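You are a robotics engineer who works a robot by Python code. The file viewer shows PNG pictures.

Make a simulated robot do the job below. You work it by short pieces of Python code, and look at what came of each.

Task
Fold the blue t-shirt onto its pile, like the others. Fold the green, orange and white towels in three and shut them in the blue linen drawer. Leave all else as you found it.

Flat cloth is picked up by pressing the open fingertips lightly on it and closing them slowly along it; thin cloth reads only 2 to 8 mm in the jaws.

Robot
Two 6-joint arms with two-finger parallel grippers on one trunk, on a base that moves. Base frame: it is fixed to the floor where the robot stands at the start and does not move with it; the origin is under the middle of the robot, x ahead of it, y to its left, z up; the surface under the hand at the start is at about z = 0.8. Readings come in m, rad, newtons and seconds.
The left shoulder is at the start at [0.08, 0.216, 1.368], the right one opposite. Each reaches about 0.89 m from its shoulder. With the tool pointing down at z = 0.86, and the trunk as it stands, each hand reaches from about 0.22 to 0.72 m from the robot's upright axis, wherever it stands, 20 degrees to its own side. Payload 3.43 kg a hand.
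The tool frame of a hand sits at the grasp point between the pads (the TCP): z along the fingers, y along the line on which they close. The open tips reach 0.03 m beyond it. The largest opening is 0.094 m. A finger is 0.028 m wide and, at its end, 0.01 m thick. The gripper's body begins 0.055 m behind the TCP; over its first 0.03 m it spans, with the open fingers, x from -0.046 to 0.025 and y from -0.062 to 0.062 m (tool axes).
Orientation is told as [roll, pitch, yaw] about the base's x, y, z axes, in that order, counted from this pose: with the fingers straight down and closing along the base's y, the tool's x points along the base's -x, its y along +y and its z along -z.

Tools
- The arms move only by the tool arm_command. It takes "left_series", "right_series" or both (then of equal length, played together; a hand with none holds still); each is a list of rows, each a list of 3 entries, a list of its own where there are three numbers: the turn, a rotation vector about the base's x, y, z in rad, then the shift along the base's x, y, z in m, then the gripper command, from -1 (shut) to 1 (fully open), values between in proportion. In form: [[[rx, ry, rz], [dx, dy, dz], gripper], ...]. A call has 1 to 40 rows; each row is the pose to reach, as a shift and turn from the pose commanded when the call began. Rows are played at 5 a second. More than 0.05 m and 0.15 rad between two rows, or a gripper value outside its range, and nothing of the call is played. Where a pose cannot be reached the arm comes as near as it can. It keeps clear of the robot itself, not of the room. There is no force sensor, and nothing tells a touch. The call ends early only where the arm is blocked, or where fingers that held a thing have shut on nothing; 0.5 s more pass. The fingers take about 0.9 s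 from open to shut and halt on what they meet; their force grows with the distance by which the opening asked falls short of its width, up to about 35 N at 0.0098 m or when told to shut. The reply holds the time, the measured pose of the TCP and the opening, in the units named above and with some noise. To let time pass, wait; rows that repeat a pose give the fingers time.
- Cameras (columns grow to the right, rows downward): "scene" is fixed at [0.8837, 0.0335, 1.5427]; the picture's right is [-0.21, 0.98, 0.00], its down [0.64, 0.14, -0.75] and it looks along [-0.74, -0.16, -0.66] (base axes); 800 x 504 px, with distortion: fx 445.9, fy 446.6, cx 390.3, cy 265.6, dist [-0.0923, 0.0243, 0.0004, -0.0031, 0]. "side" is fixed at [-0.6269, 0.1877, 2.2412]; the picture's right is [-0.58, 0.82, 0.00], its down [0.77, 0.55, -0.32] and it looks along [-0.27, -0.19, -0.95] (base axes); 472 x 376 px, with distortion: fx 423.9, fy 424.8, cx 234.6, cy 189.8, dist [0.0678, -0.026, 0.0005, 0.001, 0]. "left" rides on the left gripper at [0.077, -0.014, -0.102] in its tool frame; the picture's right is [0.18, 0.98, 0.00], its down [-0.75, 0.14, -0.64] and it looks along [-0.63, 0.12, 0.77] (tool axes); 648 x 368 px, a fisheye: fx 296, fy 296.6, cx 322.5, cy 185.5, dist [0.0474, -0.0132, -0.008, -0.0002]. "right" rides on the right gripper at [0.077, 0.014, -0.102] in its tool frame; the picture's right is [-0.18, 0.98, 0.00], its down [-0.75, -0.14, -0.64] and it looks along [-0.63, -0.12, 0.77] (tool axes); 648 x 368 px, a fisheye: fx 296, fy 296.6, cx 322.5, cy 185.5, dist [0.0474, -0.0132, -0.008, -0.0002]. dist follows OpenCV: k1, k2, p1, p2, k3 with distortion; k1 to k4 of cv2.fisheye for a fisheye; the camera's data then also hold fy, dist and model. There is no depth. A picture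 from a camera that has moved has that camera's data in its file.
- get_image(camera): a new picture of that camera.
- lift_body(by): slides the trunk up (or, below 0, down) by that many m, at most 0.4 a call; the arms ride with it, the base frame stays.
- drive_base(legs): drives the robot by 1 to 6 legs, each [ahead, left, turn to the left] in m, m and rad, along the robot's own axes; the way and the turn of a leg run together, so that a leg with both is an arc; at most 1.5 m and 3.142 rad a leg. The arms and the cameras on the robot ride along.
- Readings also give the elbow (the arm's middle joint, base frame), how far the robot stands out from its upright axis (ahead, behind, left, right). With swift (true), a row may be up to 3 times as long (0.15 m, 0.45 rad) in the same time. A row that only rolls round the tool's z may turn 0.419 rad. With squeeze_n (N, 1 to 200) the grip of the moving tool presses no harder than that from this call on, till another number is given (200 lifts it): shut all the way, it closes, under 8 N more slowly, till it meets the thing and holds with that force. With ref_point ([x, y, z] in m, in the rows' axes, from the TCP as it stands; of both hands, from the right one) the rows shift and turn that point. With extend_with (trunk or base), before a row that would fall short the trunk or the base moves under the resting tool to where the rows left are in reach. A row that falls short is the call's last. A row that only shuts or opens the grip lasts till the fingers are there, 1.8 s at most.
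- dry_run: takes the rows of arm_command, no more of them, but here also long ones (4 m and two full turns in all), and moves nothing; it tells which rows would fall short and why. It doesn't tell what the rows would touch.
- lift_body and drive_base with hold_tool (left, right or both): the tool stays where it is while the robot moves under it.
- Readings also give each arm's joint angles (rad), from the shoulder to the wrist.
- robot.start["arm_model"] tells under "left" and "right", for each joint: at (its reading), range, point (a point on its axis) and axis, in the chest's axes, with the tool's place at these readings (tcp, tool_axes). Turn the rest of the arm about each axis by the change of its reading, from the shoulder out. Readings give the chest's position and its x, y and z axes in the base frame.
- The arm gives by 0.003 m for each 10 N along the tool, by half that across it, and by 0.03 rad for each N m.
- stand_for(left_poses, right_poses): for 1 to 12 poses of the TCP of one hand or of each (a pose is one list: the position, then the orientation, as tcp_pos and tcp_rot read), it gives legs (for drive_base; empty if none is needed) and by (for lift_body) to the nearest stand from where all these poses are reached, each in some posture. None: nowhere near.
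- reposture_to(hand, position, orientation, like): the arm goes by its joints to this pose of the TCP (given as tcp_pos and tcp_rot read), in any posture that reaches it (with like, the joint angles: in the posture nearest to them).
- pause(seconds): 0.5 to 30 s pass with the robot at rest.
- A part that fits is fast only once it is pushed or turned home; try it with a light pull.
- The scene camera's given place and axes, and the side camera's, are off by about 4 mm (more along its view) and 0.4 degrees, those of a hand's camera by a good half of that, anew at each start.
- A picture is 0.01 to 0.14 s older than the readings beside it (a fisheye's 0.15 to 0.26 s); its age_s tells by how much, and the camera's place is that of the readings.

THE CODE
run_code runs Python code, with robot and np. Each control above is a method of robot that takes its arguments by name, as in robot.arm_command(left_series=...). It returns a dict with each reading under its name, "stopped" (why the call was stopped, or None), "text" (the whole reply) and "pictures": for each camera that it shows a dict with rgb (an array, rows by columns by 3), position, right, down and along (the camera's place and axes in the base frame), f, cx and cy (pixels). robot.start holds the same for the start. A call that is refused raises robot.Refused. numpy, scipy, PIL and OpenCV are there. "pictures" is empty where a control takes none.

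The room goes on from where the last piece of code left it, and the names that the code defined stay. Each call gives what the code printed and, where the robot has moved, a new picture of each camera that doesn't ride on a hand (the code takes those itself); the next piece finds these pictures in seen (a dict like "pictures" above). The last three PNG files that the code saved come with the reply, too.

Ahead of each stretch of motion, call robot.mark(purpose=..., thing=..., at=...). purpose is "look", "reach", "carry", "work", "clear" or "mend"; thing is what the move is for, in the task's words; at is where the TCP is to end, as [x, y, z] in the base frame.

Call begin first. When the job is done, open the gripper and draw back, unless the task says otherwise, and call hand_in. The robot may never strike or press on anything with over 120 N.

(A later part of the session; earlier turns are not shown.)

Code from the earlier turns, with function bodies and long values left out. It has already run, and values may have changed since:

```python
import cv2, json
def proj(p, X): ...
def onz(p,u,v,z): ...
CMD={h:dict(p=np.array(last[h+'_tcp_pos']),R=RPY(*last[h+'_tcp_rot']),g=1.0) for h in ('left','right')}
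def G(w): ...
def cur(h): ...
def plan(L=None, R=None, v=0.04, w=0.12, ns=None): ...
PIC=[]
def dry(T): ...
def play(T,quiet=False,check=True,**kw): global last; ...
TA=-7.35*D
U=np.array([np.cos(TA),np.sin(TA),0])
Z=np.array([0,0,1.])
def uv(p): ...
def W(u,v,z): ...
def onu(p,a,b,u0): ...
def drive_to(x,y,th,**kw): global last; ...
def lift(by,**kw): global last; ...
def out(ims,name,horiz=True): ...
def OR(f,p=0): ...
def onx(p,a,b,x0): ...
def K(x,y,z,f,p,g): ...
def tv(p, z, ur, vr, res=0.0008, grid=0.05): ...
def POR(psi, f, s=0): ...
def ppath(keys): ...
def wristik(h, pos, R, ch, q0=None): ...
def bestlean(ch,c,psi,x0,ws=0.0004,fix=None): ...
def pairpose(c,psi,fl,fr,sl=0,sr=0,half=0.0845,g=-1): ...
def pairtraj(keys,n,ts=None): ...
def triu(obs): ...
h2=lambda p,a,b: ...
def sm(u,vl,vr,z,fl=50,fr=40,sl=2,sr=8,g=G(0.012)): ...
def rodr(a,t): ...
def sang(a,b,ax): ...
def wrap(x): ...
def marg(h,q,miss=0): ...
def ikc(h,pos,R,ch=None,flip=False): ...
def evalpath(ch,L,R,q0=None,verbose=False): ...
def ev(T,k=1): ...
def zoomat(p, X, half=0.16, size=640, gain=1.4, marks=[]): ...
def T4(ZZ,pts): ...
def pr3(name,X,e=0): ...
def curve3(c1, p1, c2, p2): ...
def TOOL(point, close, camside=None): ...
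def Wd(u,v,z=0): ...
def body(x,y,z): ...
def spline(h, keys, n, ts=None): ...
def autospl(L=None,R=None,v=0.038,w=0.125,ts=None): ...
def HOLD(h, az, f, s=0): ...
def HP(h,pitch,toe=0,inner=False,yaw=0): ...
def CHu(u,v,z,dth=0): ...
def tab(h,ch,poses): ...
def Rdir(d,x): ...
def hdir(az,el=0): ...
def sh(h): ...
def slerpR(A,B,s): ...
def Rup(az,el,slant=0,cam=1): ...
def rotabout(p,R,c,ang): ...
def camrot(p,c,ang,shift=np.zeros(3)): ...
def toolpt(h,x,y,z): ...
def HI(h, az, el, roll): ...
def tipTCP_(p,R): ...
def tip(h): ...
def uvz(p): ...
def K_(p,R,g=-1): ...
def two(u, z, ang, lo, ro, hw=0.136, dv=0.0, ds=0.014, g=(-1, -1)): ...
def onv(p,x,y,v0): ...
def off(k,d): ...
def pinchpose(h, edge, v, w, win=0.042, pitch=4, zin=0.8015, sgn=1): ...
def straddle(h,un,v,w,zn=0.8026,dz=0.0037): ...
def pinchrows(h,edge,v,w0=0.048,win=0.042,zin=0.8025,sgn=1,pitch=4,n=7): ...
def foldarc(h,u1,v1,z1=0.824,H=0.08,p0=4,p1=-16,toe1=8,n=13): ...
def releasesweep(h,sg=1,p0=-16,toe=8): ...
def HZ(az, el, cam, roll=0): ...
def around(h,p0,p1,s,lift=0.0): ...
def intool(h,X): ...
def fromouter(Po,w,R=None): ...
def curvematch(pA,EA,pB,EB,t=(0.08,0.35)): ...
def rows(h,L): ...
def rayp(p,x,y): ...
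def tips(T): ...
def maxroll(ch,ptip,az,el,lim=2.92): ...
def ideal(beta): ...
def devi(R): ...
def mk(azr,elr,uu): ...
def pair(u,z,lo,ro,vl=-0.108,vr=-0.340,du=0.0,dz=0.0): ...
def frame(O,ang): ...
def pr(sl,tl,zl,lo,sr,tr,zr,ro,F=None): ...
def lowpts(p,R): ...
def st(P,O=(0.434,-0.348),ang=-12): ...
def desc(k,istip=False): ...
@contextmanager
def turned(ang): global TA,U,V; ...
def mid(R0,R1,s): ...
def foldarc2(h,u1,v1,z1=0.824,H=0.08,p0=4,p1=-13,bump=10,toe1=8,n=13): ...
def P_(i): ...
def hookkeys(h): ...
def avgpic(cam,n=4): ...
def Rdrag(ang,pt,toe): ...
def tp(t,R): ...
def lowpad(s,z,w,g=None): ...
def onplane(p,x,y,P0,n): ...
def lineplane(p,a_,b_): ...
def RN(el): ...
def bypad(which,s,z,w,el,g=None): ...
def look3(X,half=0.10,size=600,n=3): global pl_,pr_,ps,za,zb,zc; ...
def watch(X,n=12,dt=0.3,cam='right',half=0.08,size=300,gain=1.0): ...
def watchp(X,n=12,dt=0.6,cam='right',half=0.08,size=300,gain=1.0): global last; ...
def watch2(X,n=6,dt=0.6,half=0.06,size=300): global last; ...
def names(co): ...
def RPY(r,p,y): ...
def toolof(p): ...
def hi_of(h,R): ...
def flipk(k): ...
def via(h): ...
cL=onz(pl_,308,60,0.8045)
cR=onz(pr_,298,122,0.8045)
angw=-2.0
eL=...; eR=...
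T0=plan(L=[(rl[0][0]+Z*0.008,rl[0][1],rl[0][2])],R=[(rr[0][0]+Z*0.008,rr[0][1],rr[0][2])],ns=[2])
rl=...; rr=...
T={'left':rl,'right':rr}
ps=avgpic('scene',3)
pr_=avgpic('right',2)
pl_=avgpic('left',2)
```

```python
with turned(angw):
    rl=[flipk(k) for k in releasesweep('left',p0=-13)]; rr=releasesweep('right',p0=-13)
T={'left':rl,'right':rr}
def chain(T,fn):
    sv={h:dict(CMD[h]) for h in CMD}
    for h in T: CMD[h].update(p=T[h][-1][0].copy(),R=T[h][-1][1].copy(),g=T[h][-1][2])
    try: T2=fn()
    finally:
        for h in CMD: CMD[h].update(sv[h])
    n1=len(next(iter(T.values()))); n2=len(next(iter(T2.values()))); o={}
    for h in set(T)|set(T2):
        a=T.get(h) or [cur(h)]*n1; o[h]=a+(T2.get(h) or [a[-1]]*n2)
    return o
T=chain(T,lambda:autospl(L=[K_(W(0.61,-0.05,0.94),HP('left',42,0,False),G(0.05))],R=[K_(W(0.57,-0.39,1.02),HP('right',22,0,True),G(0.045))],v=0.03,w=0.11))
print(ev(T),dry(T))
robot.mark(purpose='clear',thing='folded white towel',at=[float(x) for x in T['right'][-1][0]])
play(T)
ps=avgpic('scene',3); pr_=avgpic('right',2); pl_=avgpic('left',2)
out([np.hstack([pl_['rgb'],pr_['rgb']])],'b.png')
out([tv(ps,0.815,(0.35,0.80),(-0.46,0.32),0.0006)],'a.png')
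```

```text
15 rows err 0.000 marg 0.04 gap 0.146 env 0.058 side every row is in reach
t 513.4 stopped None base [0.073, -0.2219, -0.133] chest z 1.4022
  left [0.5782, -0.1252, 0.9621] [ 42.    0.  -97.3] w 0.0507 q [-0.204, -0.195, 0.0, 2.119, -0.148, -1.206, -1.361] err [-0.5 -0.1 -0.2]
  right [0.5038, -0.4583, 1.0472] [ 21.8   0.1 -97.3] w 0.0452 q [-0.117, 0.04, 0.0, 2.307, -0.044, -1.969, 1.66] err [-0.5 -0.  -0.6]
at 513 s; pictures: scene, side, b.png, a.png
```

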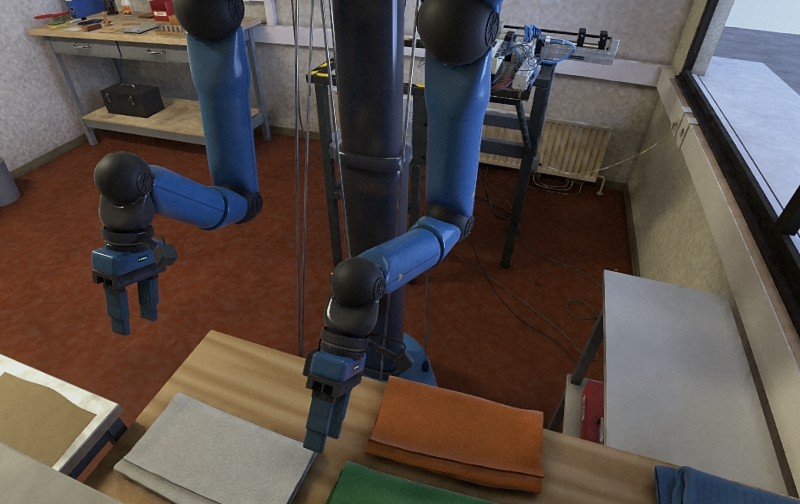

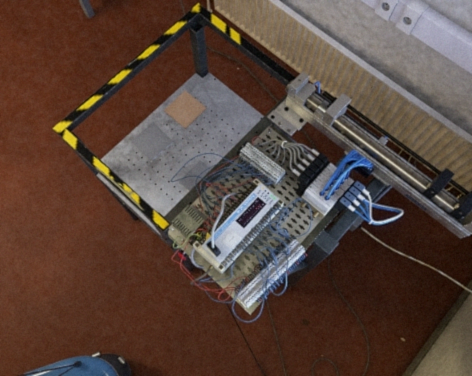

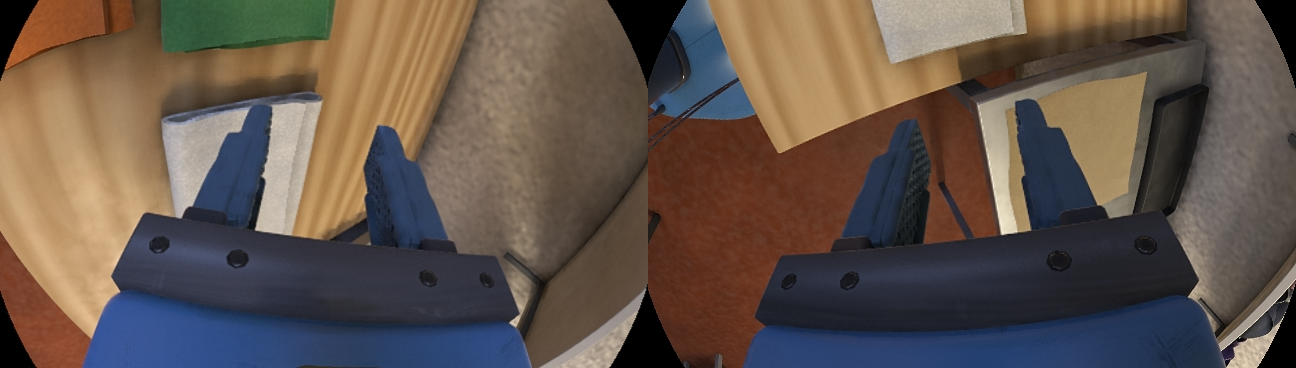

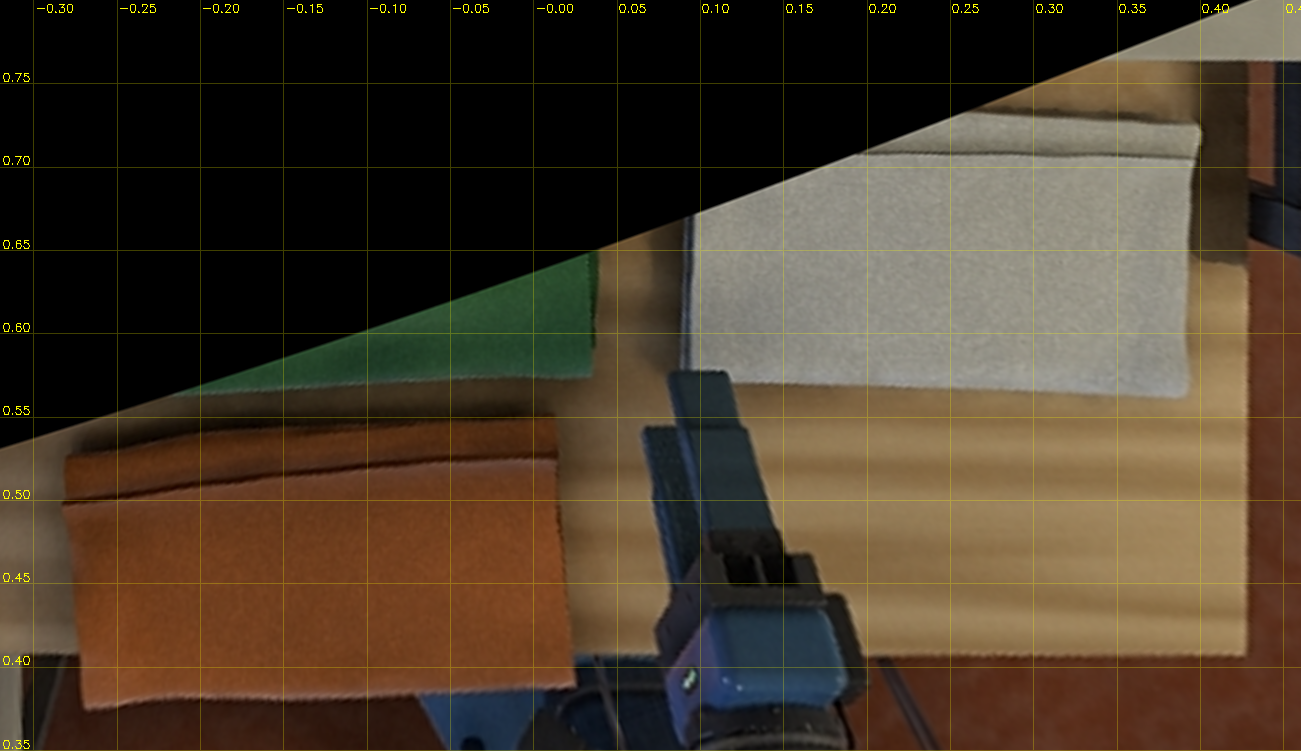

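```python
H0=W(0.36,0.01,0.71); c=[]; seenp=[]
for i,p in enumerate(PIC):
    if p.get('model')!='fisheye': continue
    o=np.asarray(p['position'])
    if uv(o)[0]>0.385: continue
    q=proj(p,H0)
    if 20<q[0]<628 and 10<q[1]<215:
        if any(np.linalg.norm(o-s)<0.02 for s in seenp): continue
        seenp.append(o); c.append(i); print(i,uvz(o),np.round(q))
ims=[zoomat(PIC[i],H0,0.2,440,gain=1.1)['show'] for i in c[:12]]
for im,i in zip(ims,c): cv2.putText(im,str(i),(200,430),0,0.7,(255,0,0),2)
while len(ims)%4: ims.append(np.zeros_like(ims[0]))
out([np.hstack(ims[i:i+4]) for i in range(0,len(ims),4)],'a.png',horiz=False)
```

```text
78 [0.349 0.635 1.167] [575. 185.]
168 [ 0.26  -0.36   1.124] [60. 43.]
207 [ 0.19  -0.393  1.203] [83. 18.]
451 [ 0.123 -0.442  1.237] [127.  42.]
at 513 s; pictures: a.png
```

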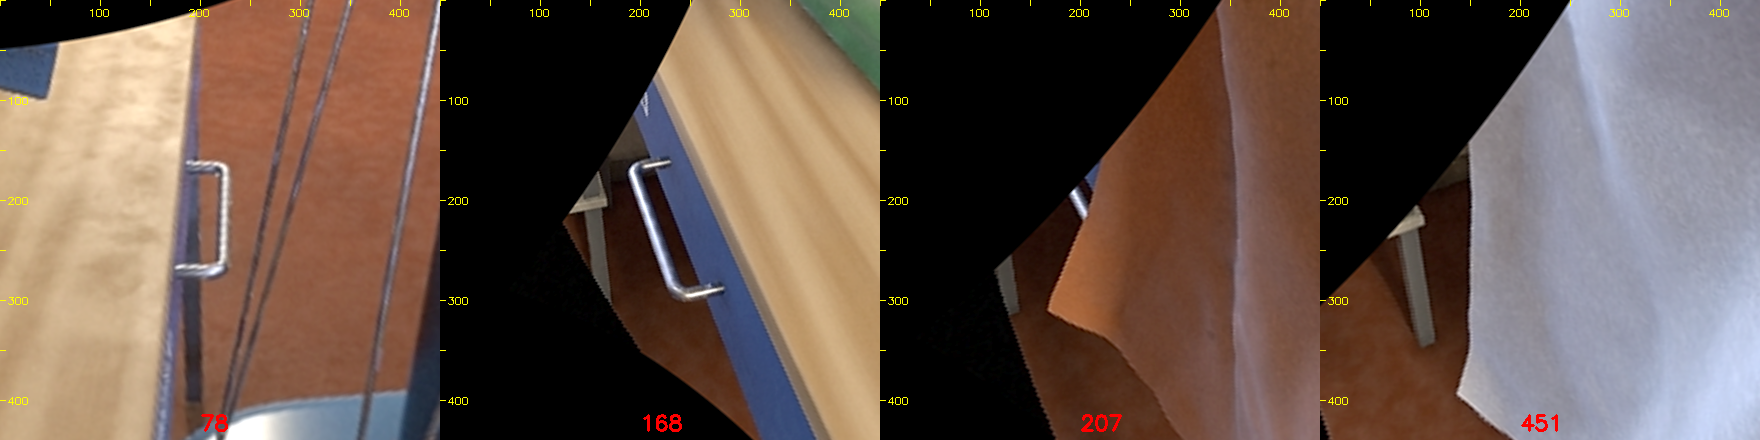

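```python
zA=zoomat(PIC[78],H0,0.1,700,gain=1.0); zB=zoomat(PIC[168],H0,0.12,700,gain=1.2)
out([zA['show'],zB['show']],'a.png')
out([cv2.resize(PIC[168]['rgb'],None,fx=2,fy=2,interpolation=cv2.INTER_CUBIC)],'b.png')
```

```text
at 513 s; pictures: a.png, b.png
```

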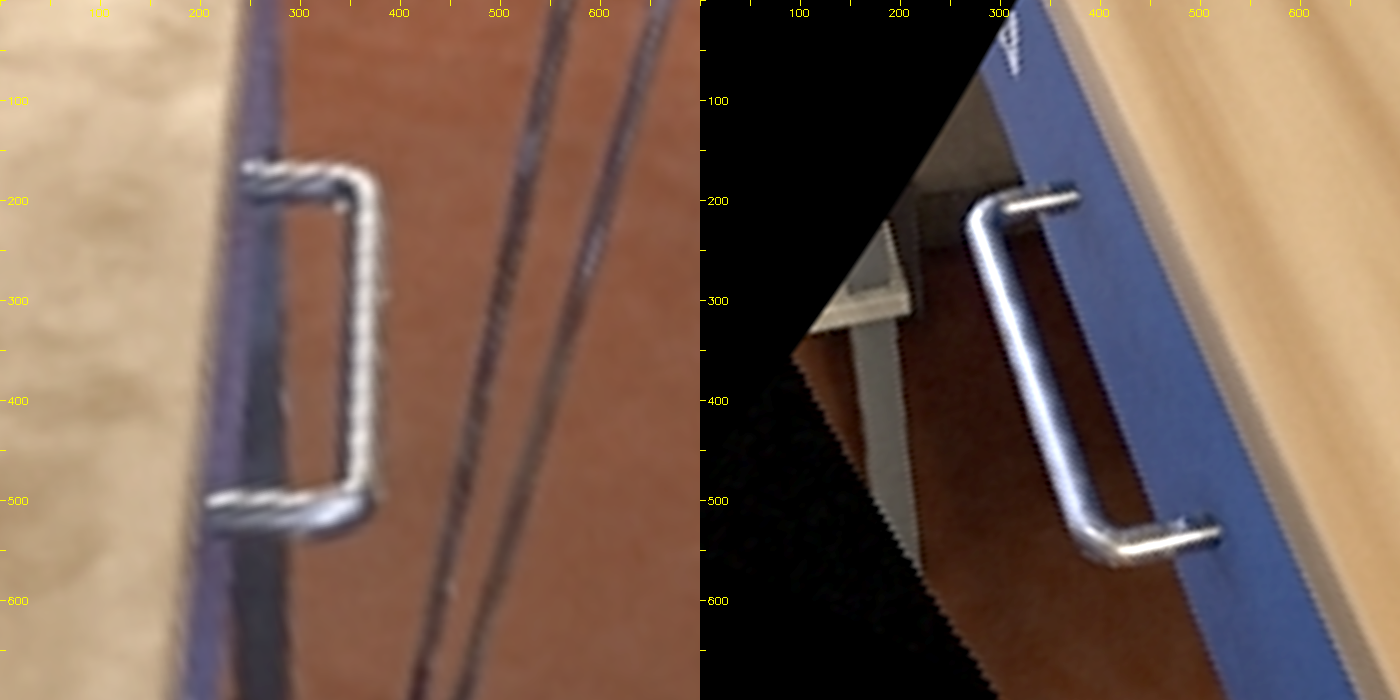

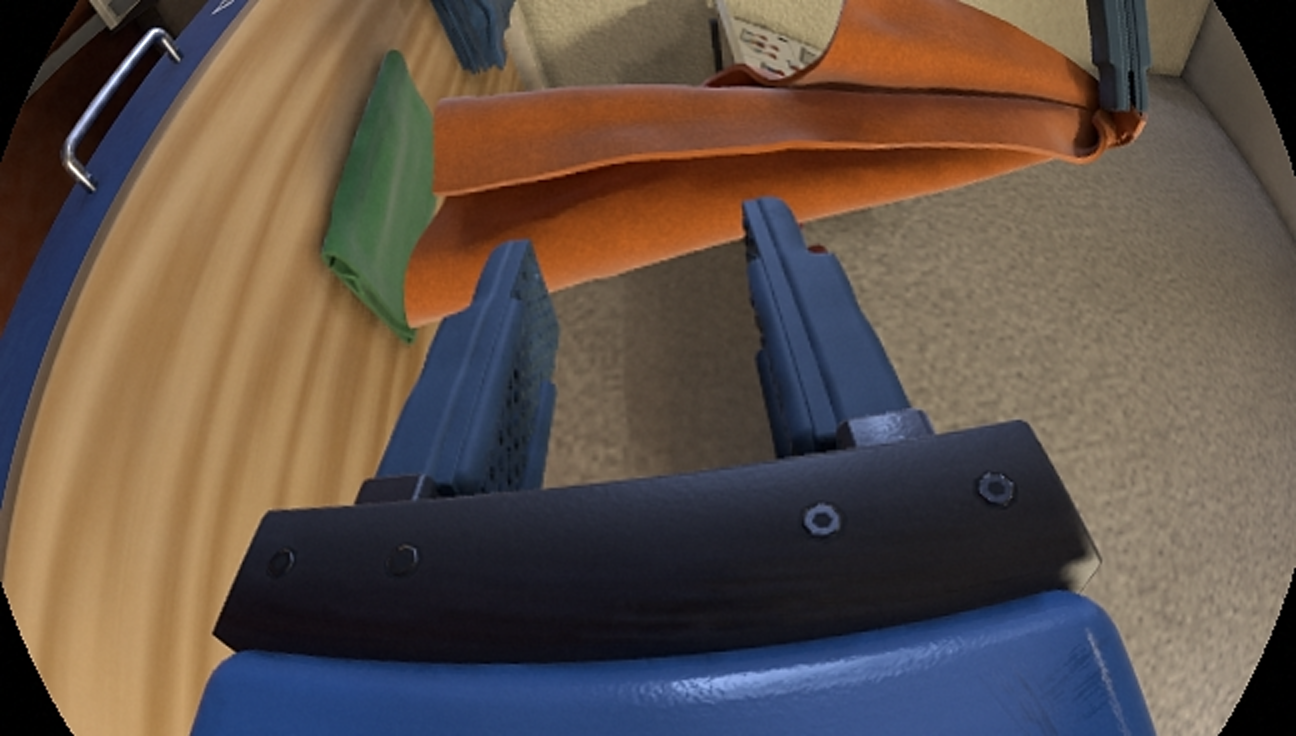

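```python
print('right foot',triu([(zA,245,177),(zB,522,532)]),'left foot',triu([(zA,208,511),(zB,381,197)]))
print('right corner',triu([(zA,366,184),(zB,403,556)]),'left corner',triu([(zA,359,517),(zB,277,212)]))
print('front lower edge',uvz(onu(zB,430,420,0.399)),uvz(onu(zB,530,690,0.399)),'upper',uvz(onu(zB,520,410,0.399)))
for bu,bv,cz in [(-0.24,-0.15,1.27),(-0.24,-0.2,1.27),(-0.2,-0.2,1.27),(-0.24,-0.2,1.2)]:
    ch=CHu(bu,bv,cz); print(bu,bv,cz); L=[]
    for pt in (55,65):
        R=HP('left',pt,0,False)
        for u_ in (0.358,0.22,0.10,0.05): L.append(('%d %.2f'%(pt,u_),W(u_,0.005,0.715),R))
    tab('left',ch,L)
```

```text
right foot (array([ 0.3928, -0.0791,  0.7108]), array([ 4.4,  1.2,  4.4, -1.3])) left foot (array([0.3941, 0.0831, 0.7095]), array([ 7.7,  1.8,  5.4, -1.5]))
right corner (array([ 0.3549, -0.0775,  0.7097]), array([ 4.7,  0.9,  4.7, -1.1])) left corner (array([0.3543, 0.0848, 0.7096]), array([ 7.4,  1.2,  5.2, -1.1]))
front lower edge [0.399 0.034 0.634] [ 0.399 -0.086  0.625] upper [ 0.399 -0.05   0.734]
-0.24 -0.15 1.27
  55 0.36  [-0.17  0.02  0.    1.42 -0.29 -0.51 -1.22] miss 0.000 marg 0.80 env 0.055 table | flip [2.85 0.51 1.92] 0.01
  55 0.22  [-0.28 -0.34  0.    1.77 -0.46 -0.53 -1.  ] miss 0.000 marg 0.69 env 0.193 table | flip [2.68 0.53 2.14] 0.18
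  55 0.10  [-0.58 -0.63  0.    1.92 -0.89 -0.62 -0.42] miss 0.000 marg 0.39 env 0.269 cart | flip [2.25 0.62 2.72] 0.28
  55 0.05  [-0.96 -0.73  0.    1.95 -1.05 -0.88 -0.04] miss 0.000 marg 0.01 env 0.215 cart | flip [2.09 0.88 3.1 ] -0.10
  65 0.36  [-0.18 -0.    0.    1.35 -0.65 -0.27 -0.87] miss 0.000 marg 0.79 env 0.067 table | flip [2.5  0.27 2.28] 0.37
  65 0.22  [-0.3  -0.36  0.    1.68 -0.96 -0.34 -0.51] miss 0.000 marg 0.67 env 0.205 table | flip [2.18 0.34 2.63] 0.37
  65 0.10  [-0.68 -0.63  0.    1.82 -1.35 -0.63  0.07] miss 0.000 marg 0.29 env 0.253 cart | flip [ 1.79  0.63 -3.08] -0.07
  65 0.05  [-1.19 -0.7   0.    1.84 -1.29 -1.06  0.28] miss 0.000 marg -0.22 env 0.191 cart | flip [ 1.85  1.06 -2.86] -0.22
-0.24 -0.2 1.27
  55 0.36  [-0.03  0.01  0.    1.44 -0.05 -0.49 -1.51] miss 0.000 marg 0.94 env 0.055 table | flip [3.09 0.49 1.63] -0.23
  55 0.22  [-0.05 -0.37  0.    1.78 -0.09 -0.46 -1.46] miss 0.000 marg 0.78 env 0.193 table | flip [3.05 0.46 1.68] -0.19
  55 0.10  [-0.12 -0.68  0.    1.94 -0.31 -0.32 -1.21] miss 0.000 marg 0.47 env 0.313 cart | flip [2.84 0.32 1.93] 0.03
  55 0.05  [-0.25 -0.8   0.    1.97 -0.75 -0.3  -0.7 ] miss 0.000 marg 0.35 env 0.313 cart | flip [2.4  0.3  2.44] 0.35
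  65 0.36  [-0.03 -0.02  0.    1.37 -0.13 -0.22 -1.43] miss 0.000 marg 0.94 env 0.067 table | flip [3.01 0.22 1.72] -0.14
  65 0.22  [-0.05 -0.39  0.    1.69 -0.28 -0.18 -1.27] miss 0.000 marg 0.77 env 0.205 table | flip [2.86 0.18 1.87] 0.00
  65 0.10  [-0.14 -0.68  0.    1.83 -1.43 -0.13 -0.09] miss 0.000 marg 0.47 env 0.313 cart | flip [1.72 0.13 3.06] -0.05
  65 0.05  [-0.41 -0.79  0.    1.85 -1.68 -0.37  0.29] miss 0.000 marg 0.36 env 0.313 cart | flip [ 1.47  0.37 -2.85] 0.15
-0.2 -0.2 1.27
  55 0.36  [-0.03 -0.1   0.    1.56 -0.06 -0.5  -1.5 ] miss 0.000 marg 0.94 env 0.055 table | flip [3.08 0.5  1.64] -0.22
  55 0.22  [-0.06 -0.47  0.    1.85 -0.12 -0.42 -1.42] miss 0.000 marg 0.68 env 0.193 table | flip [3.02 0.42 1.72] -0.15
  55 0.10  [-0.2  -0.78  0.    1.96 -0.61 -0.29 -0.86] miss 0.000 marg 0.38 env 0.313 cart | flip [2.53 0.29 2.28] 0.33
  55 0.05  [-1.35 -0.88  0.    1.98 -1.08 -1.14  0.29] miss 0.000 marg -0.38 env 0.214 cart | flip [ 2.06  1.14 -2.85] -0.38
  65 0.36  [-0.04 -0.13  0.    1.48 -0.15 -0.22 -1.41] miss 0.000 marg 0.93 env 0.067 table | flip [2.99 0.22 1.73] -0.13
  65 0.22  [-0.07 -0.49  0.    1.75 -0.45 -0.15 -1.1 ] miss 0.000 marg 0.66 env 0.205 table | flip [2.7  0.15 2.04] 0.17
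  65 0.10  [-0.3  -0.77  0.    1.85 -1.71 -0.27  0.27] miss 0.000 marg 0.38 env 0.313 cart | flip [ 1.43  0.27 -2.87] 0.13
  65 0.05  [-2.54 -0.81  0.    1.85 -0.61 -2.02  1.  ] miss 0.000 marg -1.57 env 0.283 cart | flip [ 2.53  2.02 -2.15] -1.57
-0.24 -0.2 1.2
  55 0.36  [-0.03 -0.02  0.    1.69 -0.04 -0.71 -1.52] miss 0.000 marg 0.88 env 0.055 table | flip [3.1  0.71 1.62] -0.24
  55 0.22  [-0.05 -0.4   0.    2.03 -0.07 -0.67 -1.49] miss 0.000 marg 0.54 env 0.193 table | flip [3.08 0.67 1.65] -0.21
  55 0.10  [-0.12 -0.74  0.    2.19 -0.2  -0.5  -1.33] miss 0.000 marg 0.37 env 0.313 cart | flip [2.94 0.5  1.81] -0.08
  55 0.05  [-0.25 -0.88  0.    2.22 -0.49 -0.44 -0.98] miss 0.000 marg 0.27 env 0.313 cart | flip [2.65 0.44 2.16] 0.21
  65 0.36  [-0.03 -0.06  0.    1.64 -0.07 -0.45 -1.5 ] miss 0.000 marg 0.93 env 0.067 table | flip [3.07 0.45 1.65] -0.21
  65 0.22  [-0.05 -0.44  0.    1.95 -0.13 -0.38 -1.42] miss 0.000 marg 0.61 env 0.205 table | flip [3.01 0.38 1.72] -0.15
  65 0.10  [-0.14 -0.77  0.    2.1  -0.58 -0.24 -0.94] miss 0.000 marg 0.39 env 0.313 cart | flip [2.56 0.24 2.2 ] 0.30
  65 0.05  [-0.41 -0.89  0.    2.12 -1.26 -0.39 -0.15] miss 0.000 marg 0.26 env 0.313 cart | flip [1.88 0.39 2.99] 0.01
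at 513 s; pictures: none, as the robot has not moved
```

```python
p=W(-0.235,-0.205,0)
robot.mark(purpose='reach',thing='handle of the blue linen drawer',at=[float(x) for x in W(0.345,0.003,0.717)])
drive_to(p[0],p[1],TA)
print(uvz(tip('left')),uvz(tip('right')))
lift(-0.135)
print(uvz(tip('left')),uvz(tip('right')))
pl_=avgpic('left',3); pr_=avgpic('right',2)
out([cv2.resize(pl_['rgb'],None,fx=2,fy=2,interpolation=cv2.INTER_CUBIC)],'a.png')
out([cv2.resize(pr_['rgb'],None,fx=2,fy=2,interpolation=cv2.INTER_CUBIC)],'b.png')
```

```text
t 516.1 stopped None base [-0.2598, -0.1707, -0.129] chest z 1.4022
  left [0.2454, -0.0753, 0.9626] [ 42.    0.  -97.1] w 0.0507 q [-0.204, -0.194, 0.0, 2.119, -0.148, -1.206, -1.361] err [0. 0. 0.]
  right [0.1719, -0.4086, 1.0474] [ 21.8   0.1 -97.2] w 0.0452 q [-0.117, 0.04, 0.0, 2.307, -0.044, -1.969, 1.66] err [0. 0. 0.]
[ 0.273 -0.043  0.94 ] [ 0.234 -0.383  1.02 ]
t 518.3 stopped None base [-0.2596, -0.1707, -0.129] chest z 1.2677
  left [0.247, -0.0754, 0.8277] [ 42.    0.  -97.1] w 0.0507 q [-0.204, -0.194, 0.0, 2.117, -0.148, -1.206, -1.361] err [0. 0. 0.]
  right [0.1735, -0.4088, 0.9126] [ 21.8   0.1 -97.1] w 0.0452 q [-0.115, 0.04, 0.0, 2.307, -0.044, -1.967, 1.658] err [0. 0. 0.]
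[ 0.275 -0.043  0.805] [ 0.236 -0.383  0.885]
at 518 s; pictures: scene, side, a.png, b.png
```

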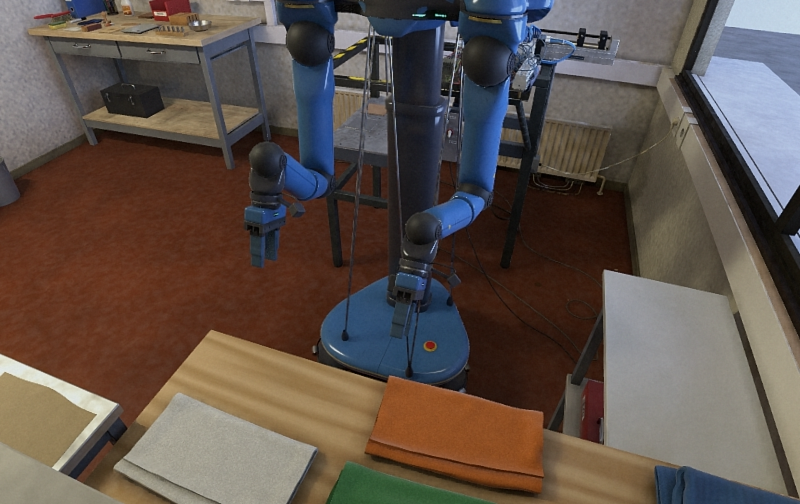

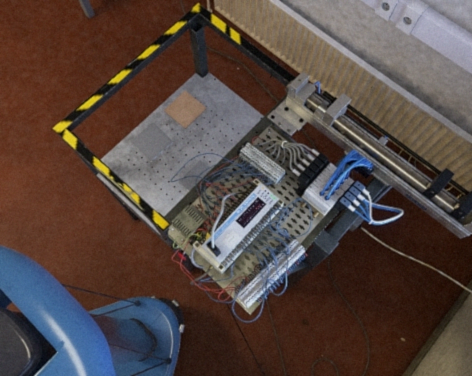

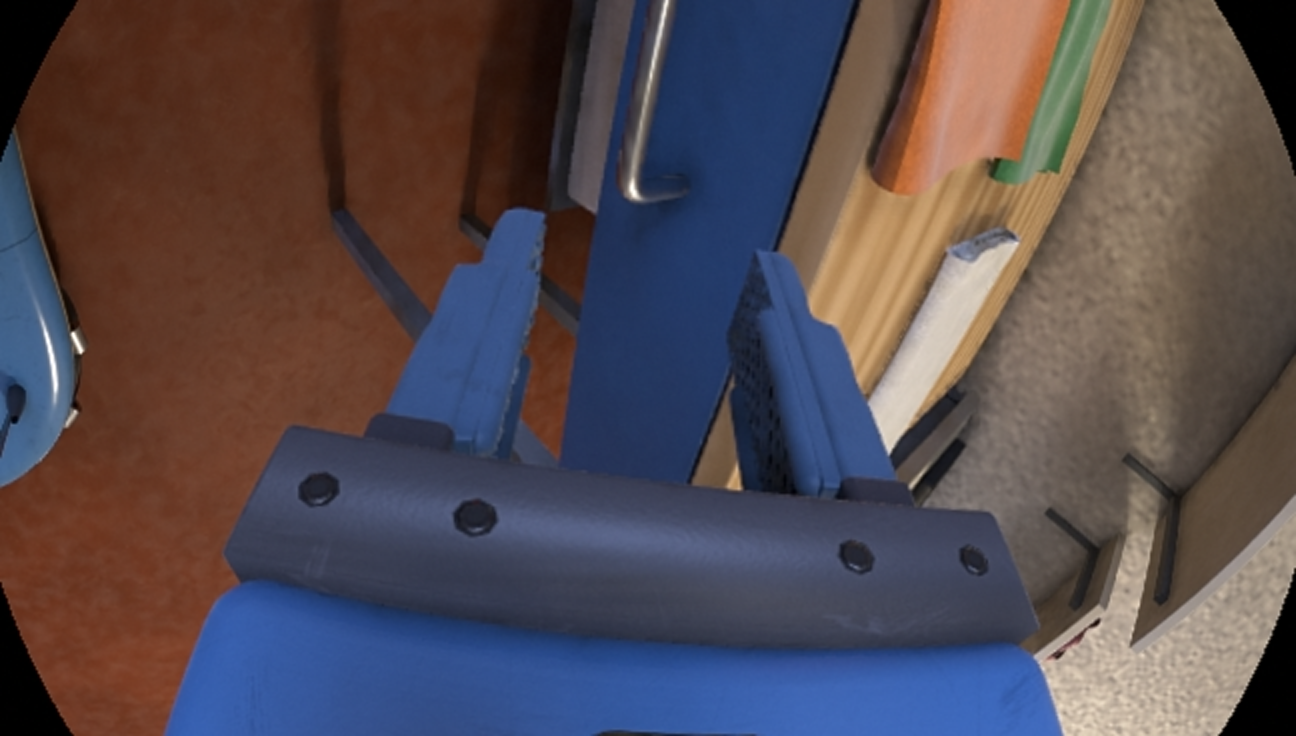

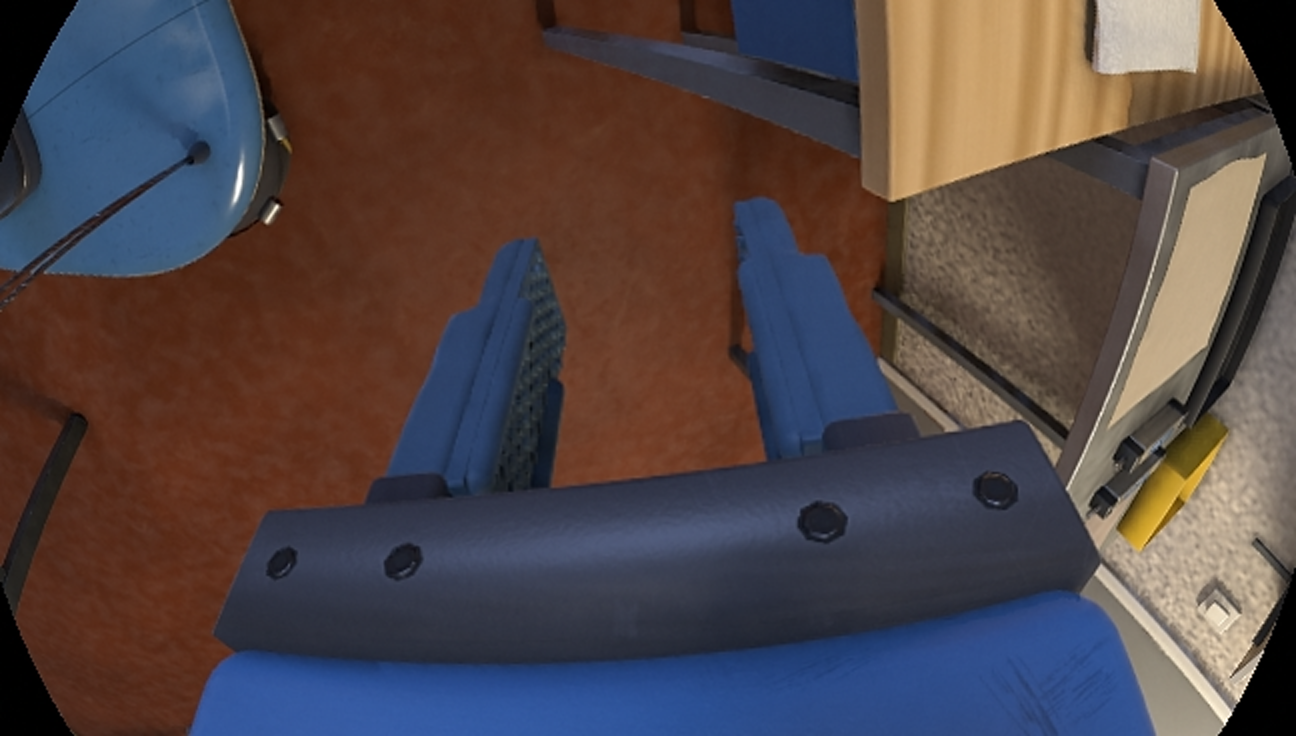

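```python
mk_=[W(0.3545,v_,0.7097) for v_ in (-0.078,-0.04,0.0)]+[W(0.394,-0.079,0.7103)]
zh=zoomat(pl_,W(0.36,-0.04,0.715),0.09,700,gain=1.2,marks=mk_)
out([zh['show']],'a.png')
print('front top',uvz(onu(pl_,390,125,0.395)),uvz(onu(pl_,428,2,0.395)),'bottom',uvz(onu(pl_,298,110,0.395)),uvz(onu(pl_,281,230,0.395)))
print('right end',uvz(onu(pr_,370,26,0.395)),uvz(onu(pr_,429,41,0.395)))
print(triu([(zA,245,177),(zB,522,532),(pl_,344,93)]),triu([(zA,366,184),(zB,403,556),(pl_,313.5,96.5)]))
```

```text
front top [ 0.395 -0.077  0.775] [0.395 0.035 0.773] bottom [ 0.395 -0.122  0.651] [ 0.395 -0.339  0.653]
right end [ 0.395 -0.382  0.655] [ 0.395 -0.383  0.774]
(array([ 0.3941, -0.0761,  0.7117]), array([ -0.3,   3.7,   5.3, -11.4,  -3.1,   2.3])) (array([ 0.3559, -0.0752,  0.71  ]), array([ 1.5,  4.2,  5.6, -8.3, -2.1,  2.2]))
at 518 s; pictures: a.png
```

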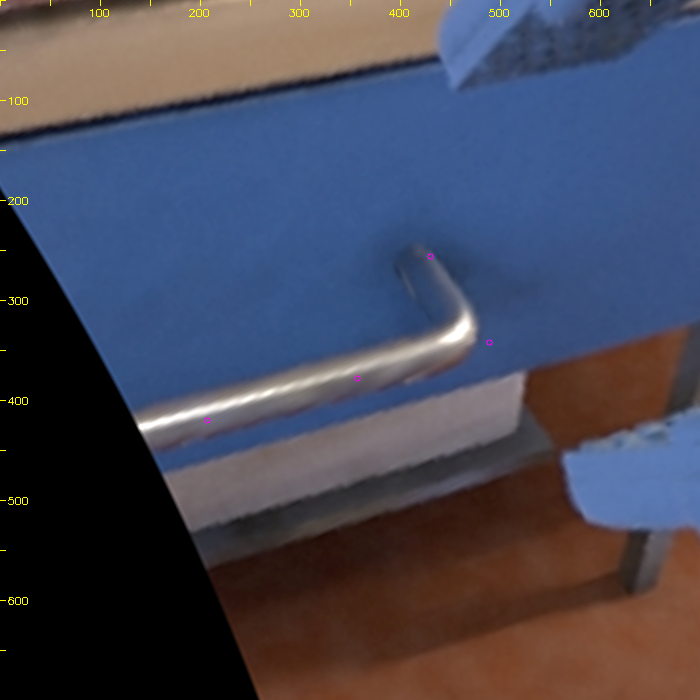

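```python
Rh=HP('left',55,0,False); dh=Rh[:,2]; Hb=W(0.356,0.006,0.7113)
kg=K_(Hb+0.018*dh,Rh,G(0.036))
T=autospl(L=[K_(Hb-0.035*dh,Rh,G(0.04)),kg],v=0.022,w=0.1)
T['left']+=[kg,(kg[0],kg[1],-1),(kg[0],kg[1],-1)]
print(ev(T),dry(T))
robot.mark(purpose='reach',thing='handle of the blue linen drawer',at=[float(x) for x in kg[0]])
play(T)
pl_=avgpic('left',2)
out([cv2.resize(pl_['rgb'],None,fx=2,fy=2,interpolation=cv2.INTER_CUBIC)],'a.png')
```

```text
11 rows err 0.000 marg 0.04 gap 0.225 env 0.067 table every row is in reach
t 521.2 stopped None base [-0.2596, -0.1707, -0.129] chest z 1.2677
  left [0.3449, -0.0385, 0.718] [ 54.8   0.1 -97.5] w 0.0117 q [-0.019, -0.044, 0.0, 1.517, -0.03, -0.517, -1.538] err [ 0.8 -0.2 -0.2]
  right [0.1736, -0.4089, 0.912] [ 21.8   0.1 -97.2] w 0.0452 q [-0.115, 0.038, 0.0, 2.306, -0.044, -1.967, 1.658] err [ 0.1 -0.1 -0.6]
at 521 s; pictures: scene, side, a.png
```

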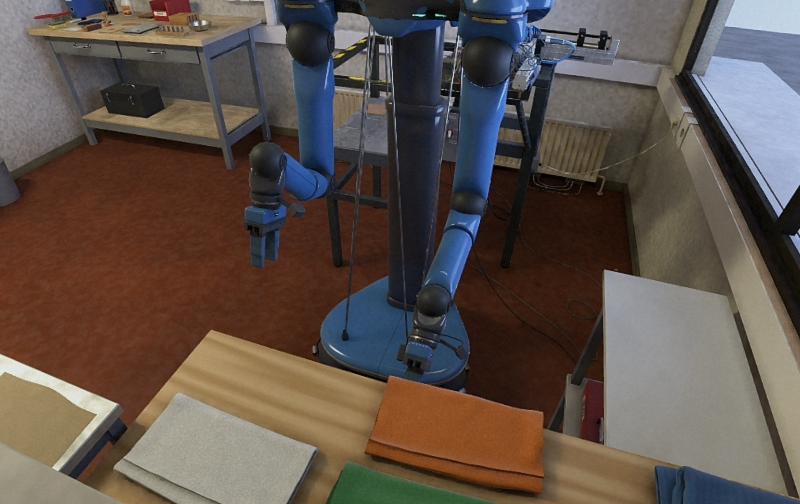

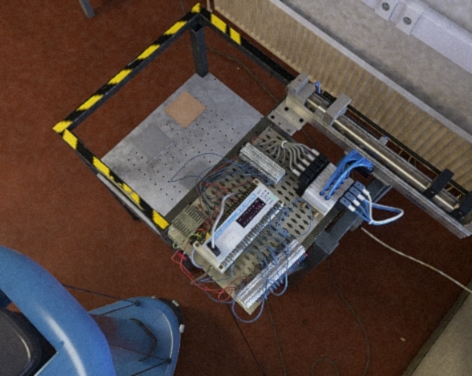

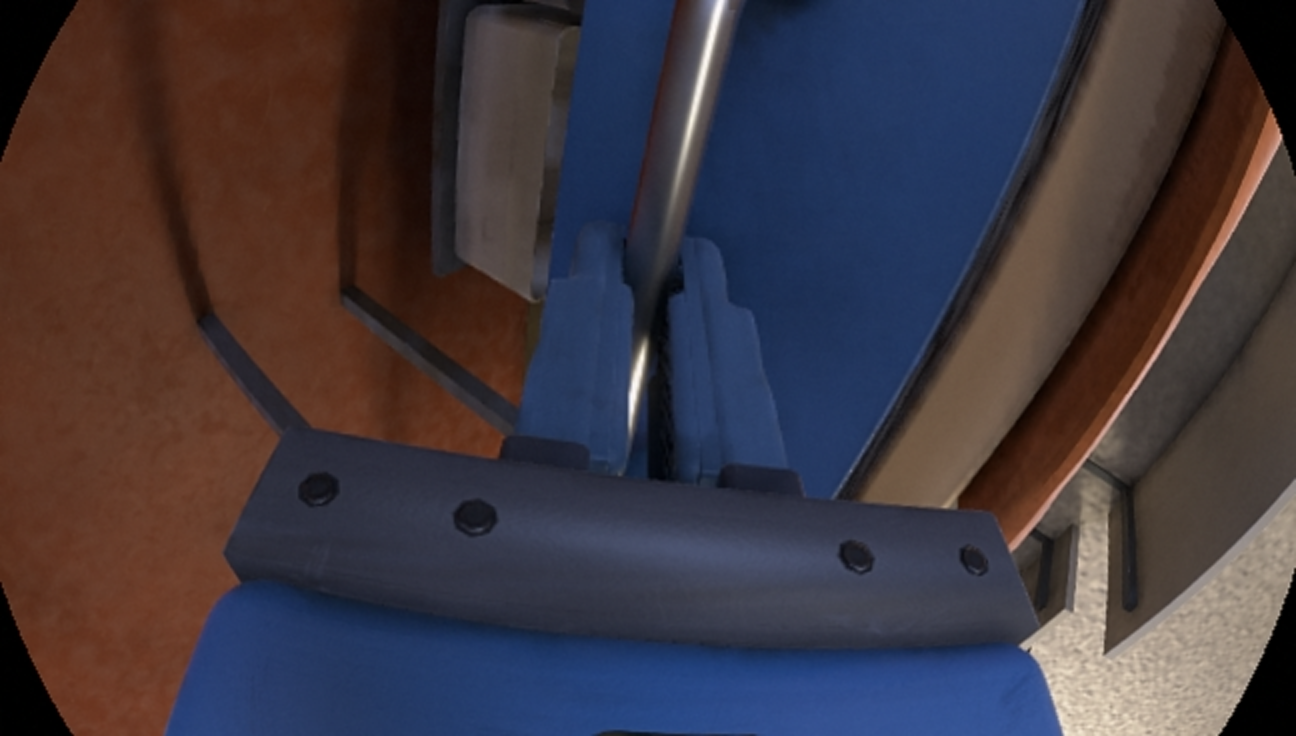

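```python
pk=cur('left')
ds=[0.003,0.009,0.02,0.036,0.056,0.078,0.10,0.122,0.143,0.16,0.173,0.18]
T={'left':[(pk[0]-U*d,pk[1],-1) for d in ds]}
robot.mark(purpose='work',thing='open the blue linen drawer',at=[float(x) for x in T['left'][-1][0]])
play(T)
pl_=avgpic('left',2); ps=avgpic('scene',2); pr_=avgpic('right',2)
out([np.hstack([pl_['rgb'],pr_['rgb']])],'b.png')
out([tv(ps,0.774,(0.1,0.6),(-0.5,0.5),0.0007)],'a.png')
```

```text
t 524.0 stopped None base [-0.2596, -0.1707, -0.129] chest z 1.2677
  left [0.1662, -0.0153, 0.7181] [ 54.9   0.1 -97.5] w 0.0117 q [-0.04, -0.527, 0.0, 1.897, -0.079, -0.412, -1.48] err [ 0.6  0.  -0.1]
  right [0.1736, -0.4089, 0.9119] [ 21.7   0.1 -97.1] w 0.0452 q [-0.115, 0.038, 0.0, 2.306, -0.044, -1.967, 1.658] err [ 0.1 -0.1 -0.7]
at 524 s; pictures: scene, side, b.png, a.png
```

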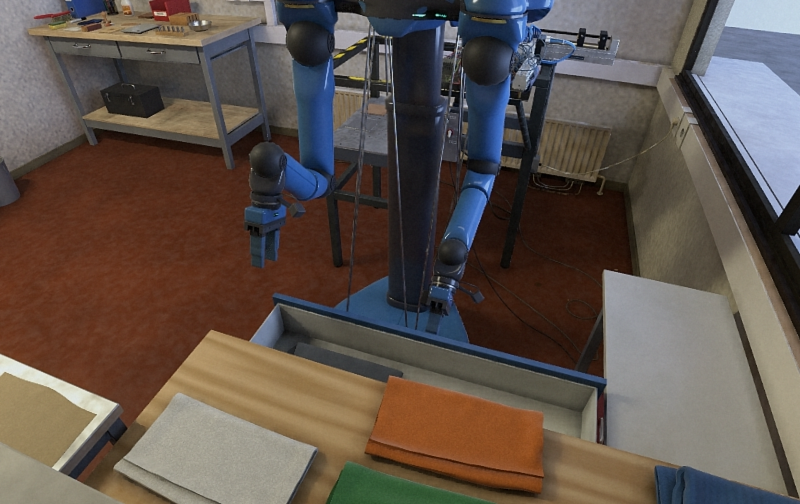

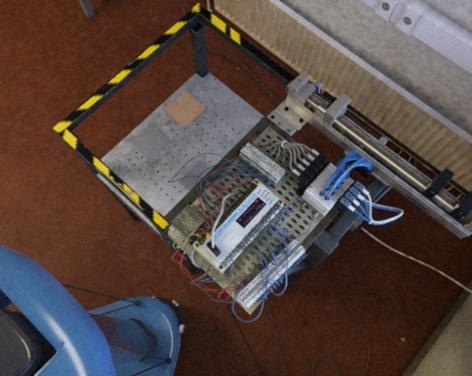

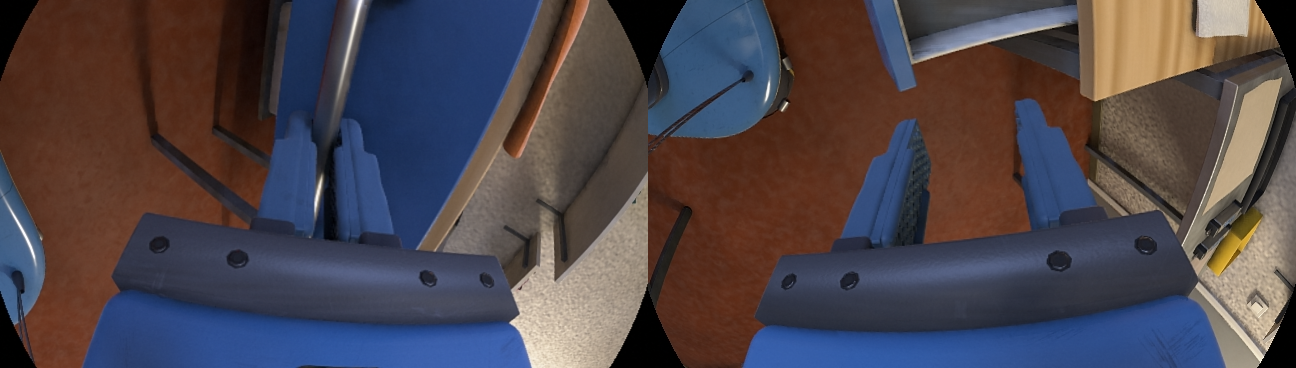

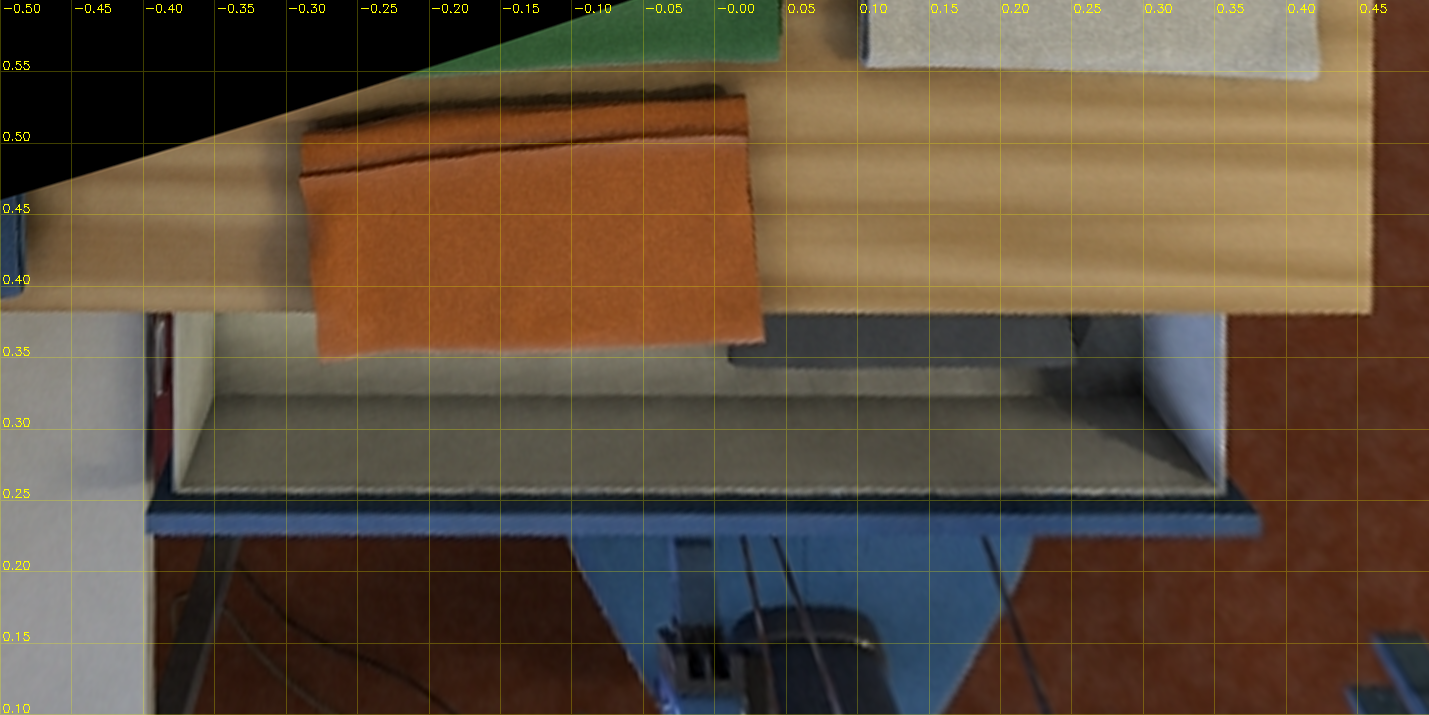

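```python
ds=[0.188,0.203,0.22,0.237,0.252,0.265,0.275,0.282]
T={'left':[(pk[0]-U*d,pk[1],-1) for d in ds]}
print(ev(T))
robot.mark(purpose='work',thing='open the blue linen drawer',at=[float(x) for x in T['left'][-1][0]])
play(T)
pl_=avgpic('left',2); ps=avgpic('scene',4); pr_=avgpic('right',2)
out([np.hstack([pl_['rgb'],pr_['rgb']])],'b.png')
out([tv(ps,0.665,(0.05,0.45),(-0.5,0.5),0.0006)],'a.png')
```

```text
8 rows err 0.000 marg 0.04 gap 0.321 env 0.233 table
t 525.9 stopped None base [-0.2596, -0.1708, -0.129] chest z 1.2677
  left [0.0654, -0.0023, 0.7181] [ 55.    0.2 -97.5] w 0.0117 q [-0.11, -0.787, 0.0, 1.986, -0.358, -0.257, -1.164] err [ 1.  -0.  -0.1]
  right [0.1736, -0.4096, 0.9118] [ 21.7   0.1 -97.2] w 0.0452 q [-0.115, 0.038, 0.0, 2.306, -0.044, -1.967, 1.658] err [ 0.1 -0.8 -0.8]
at 526 s; pictures: scene, side, b.png, a.png
```

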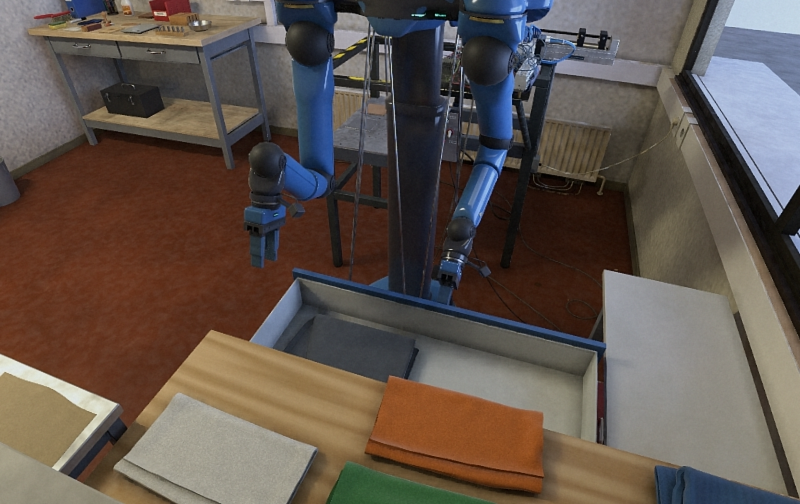

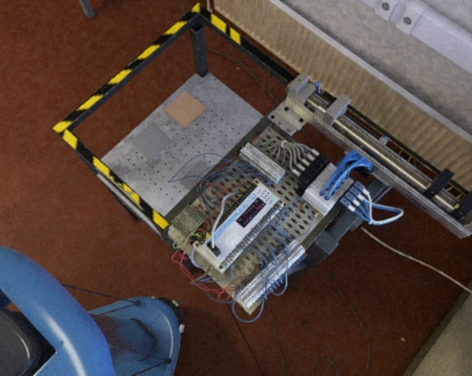

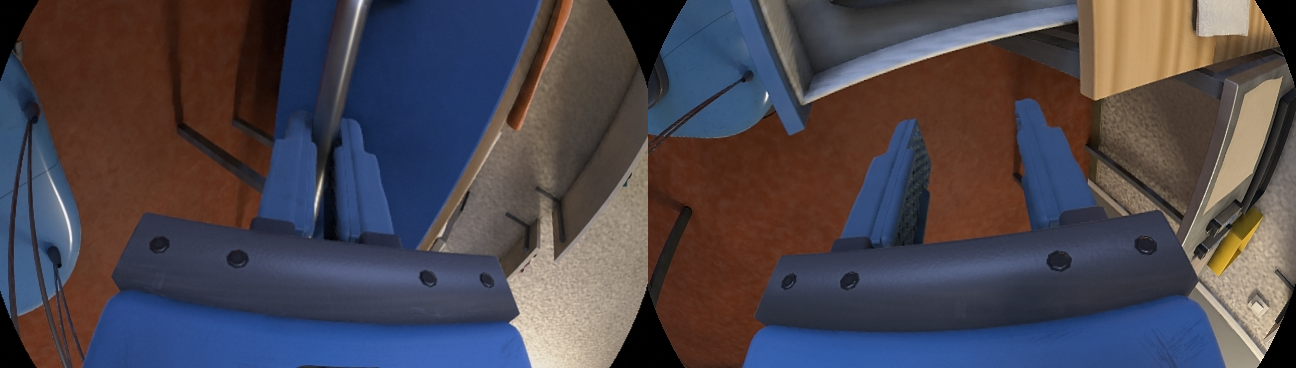

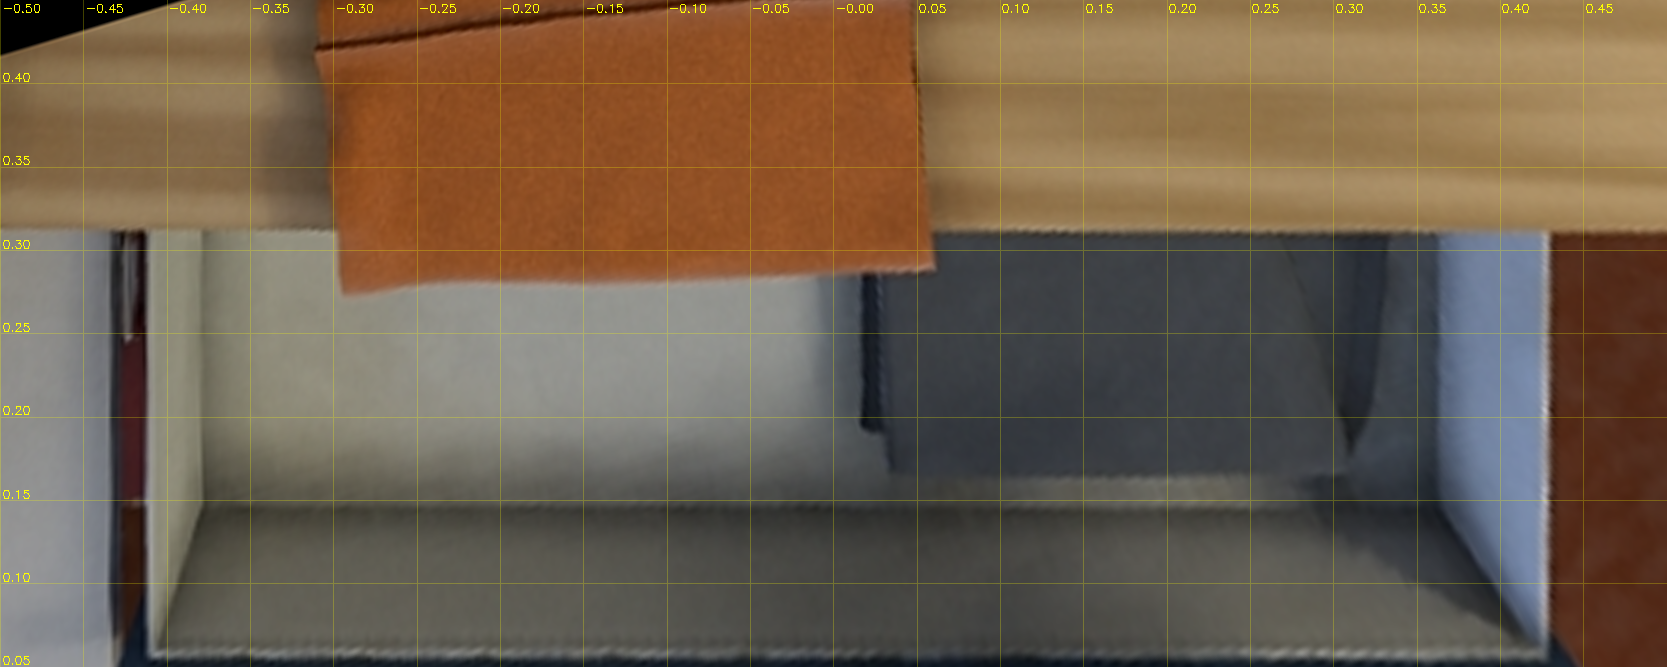

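```python
Xc=W(0.15,-0.36,0.71)
z1=zoomat(ps,Xc,0.11,600,gain=1.8); z2=zoomat(pr_,Xc,0.11,600,gain=1.5); z3=zoomat(ps,W(0.15,0.38,0.71),0.11,600,gain=1.6)
out([z1['show'],z2['show'],z3['show']],'a.png')
z4=zoomat(ps,W(0.25,-0.15,0.68),0.2,1000,gain=2.4); out([z4['show'][200:800]],'b.png')
```

```text
at 526 s; pictures: a.png, b.png
```

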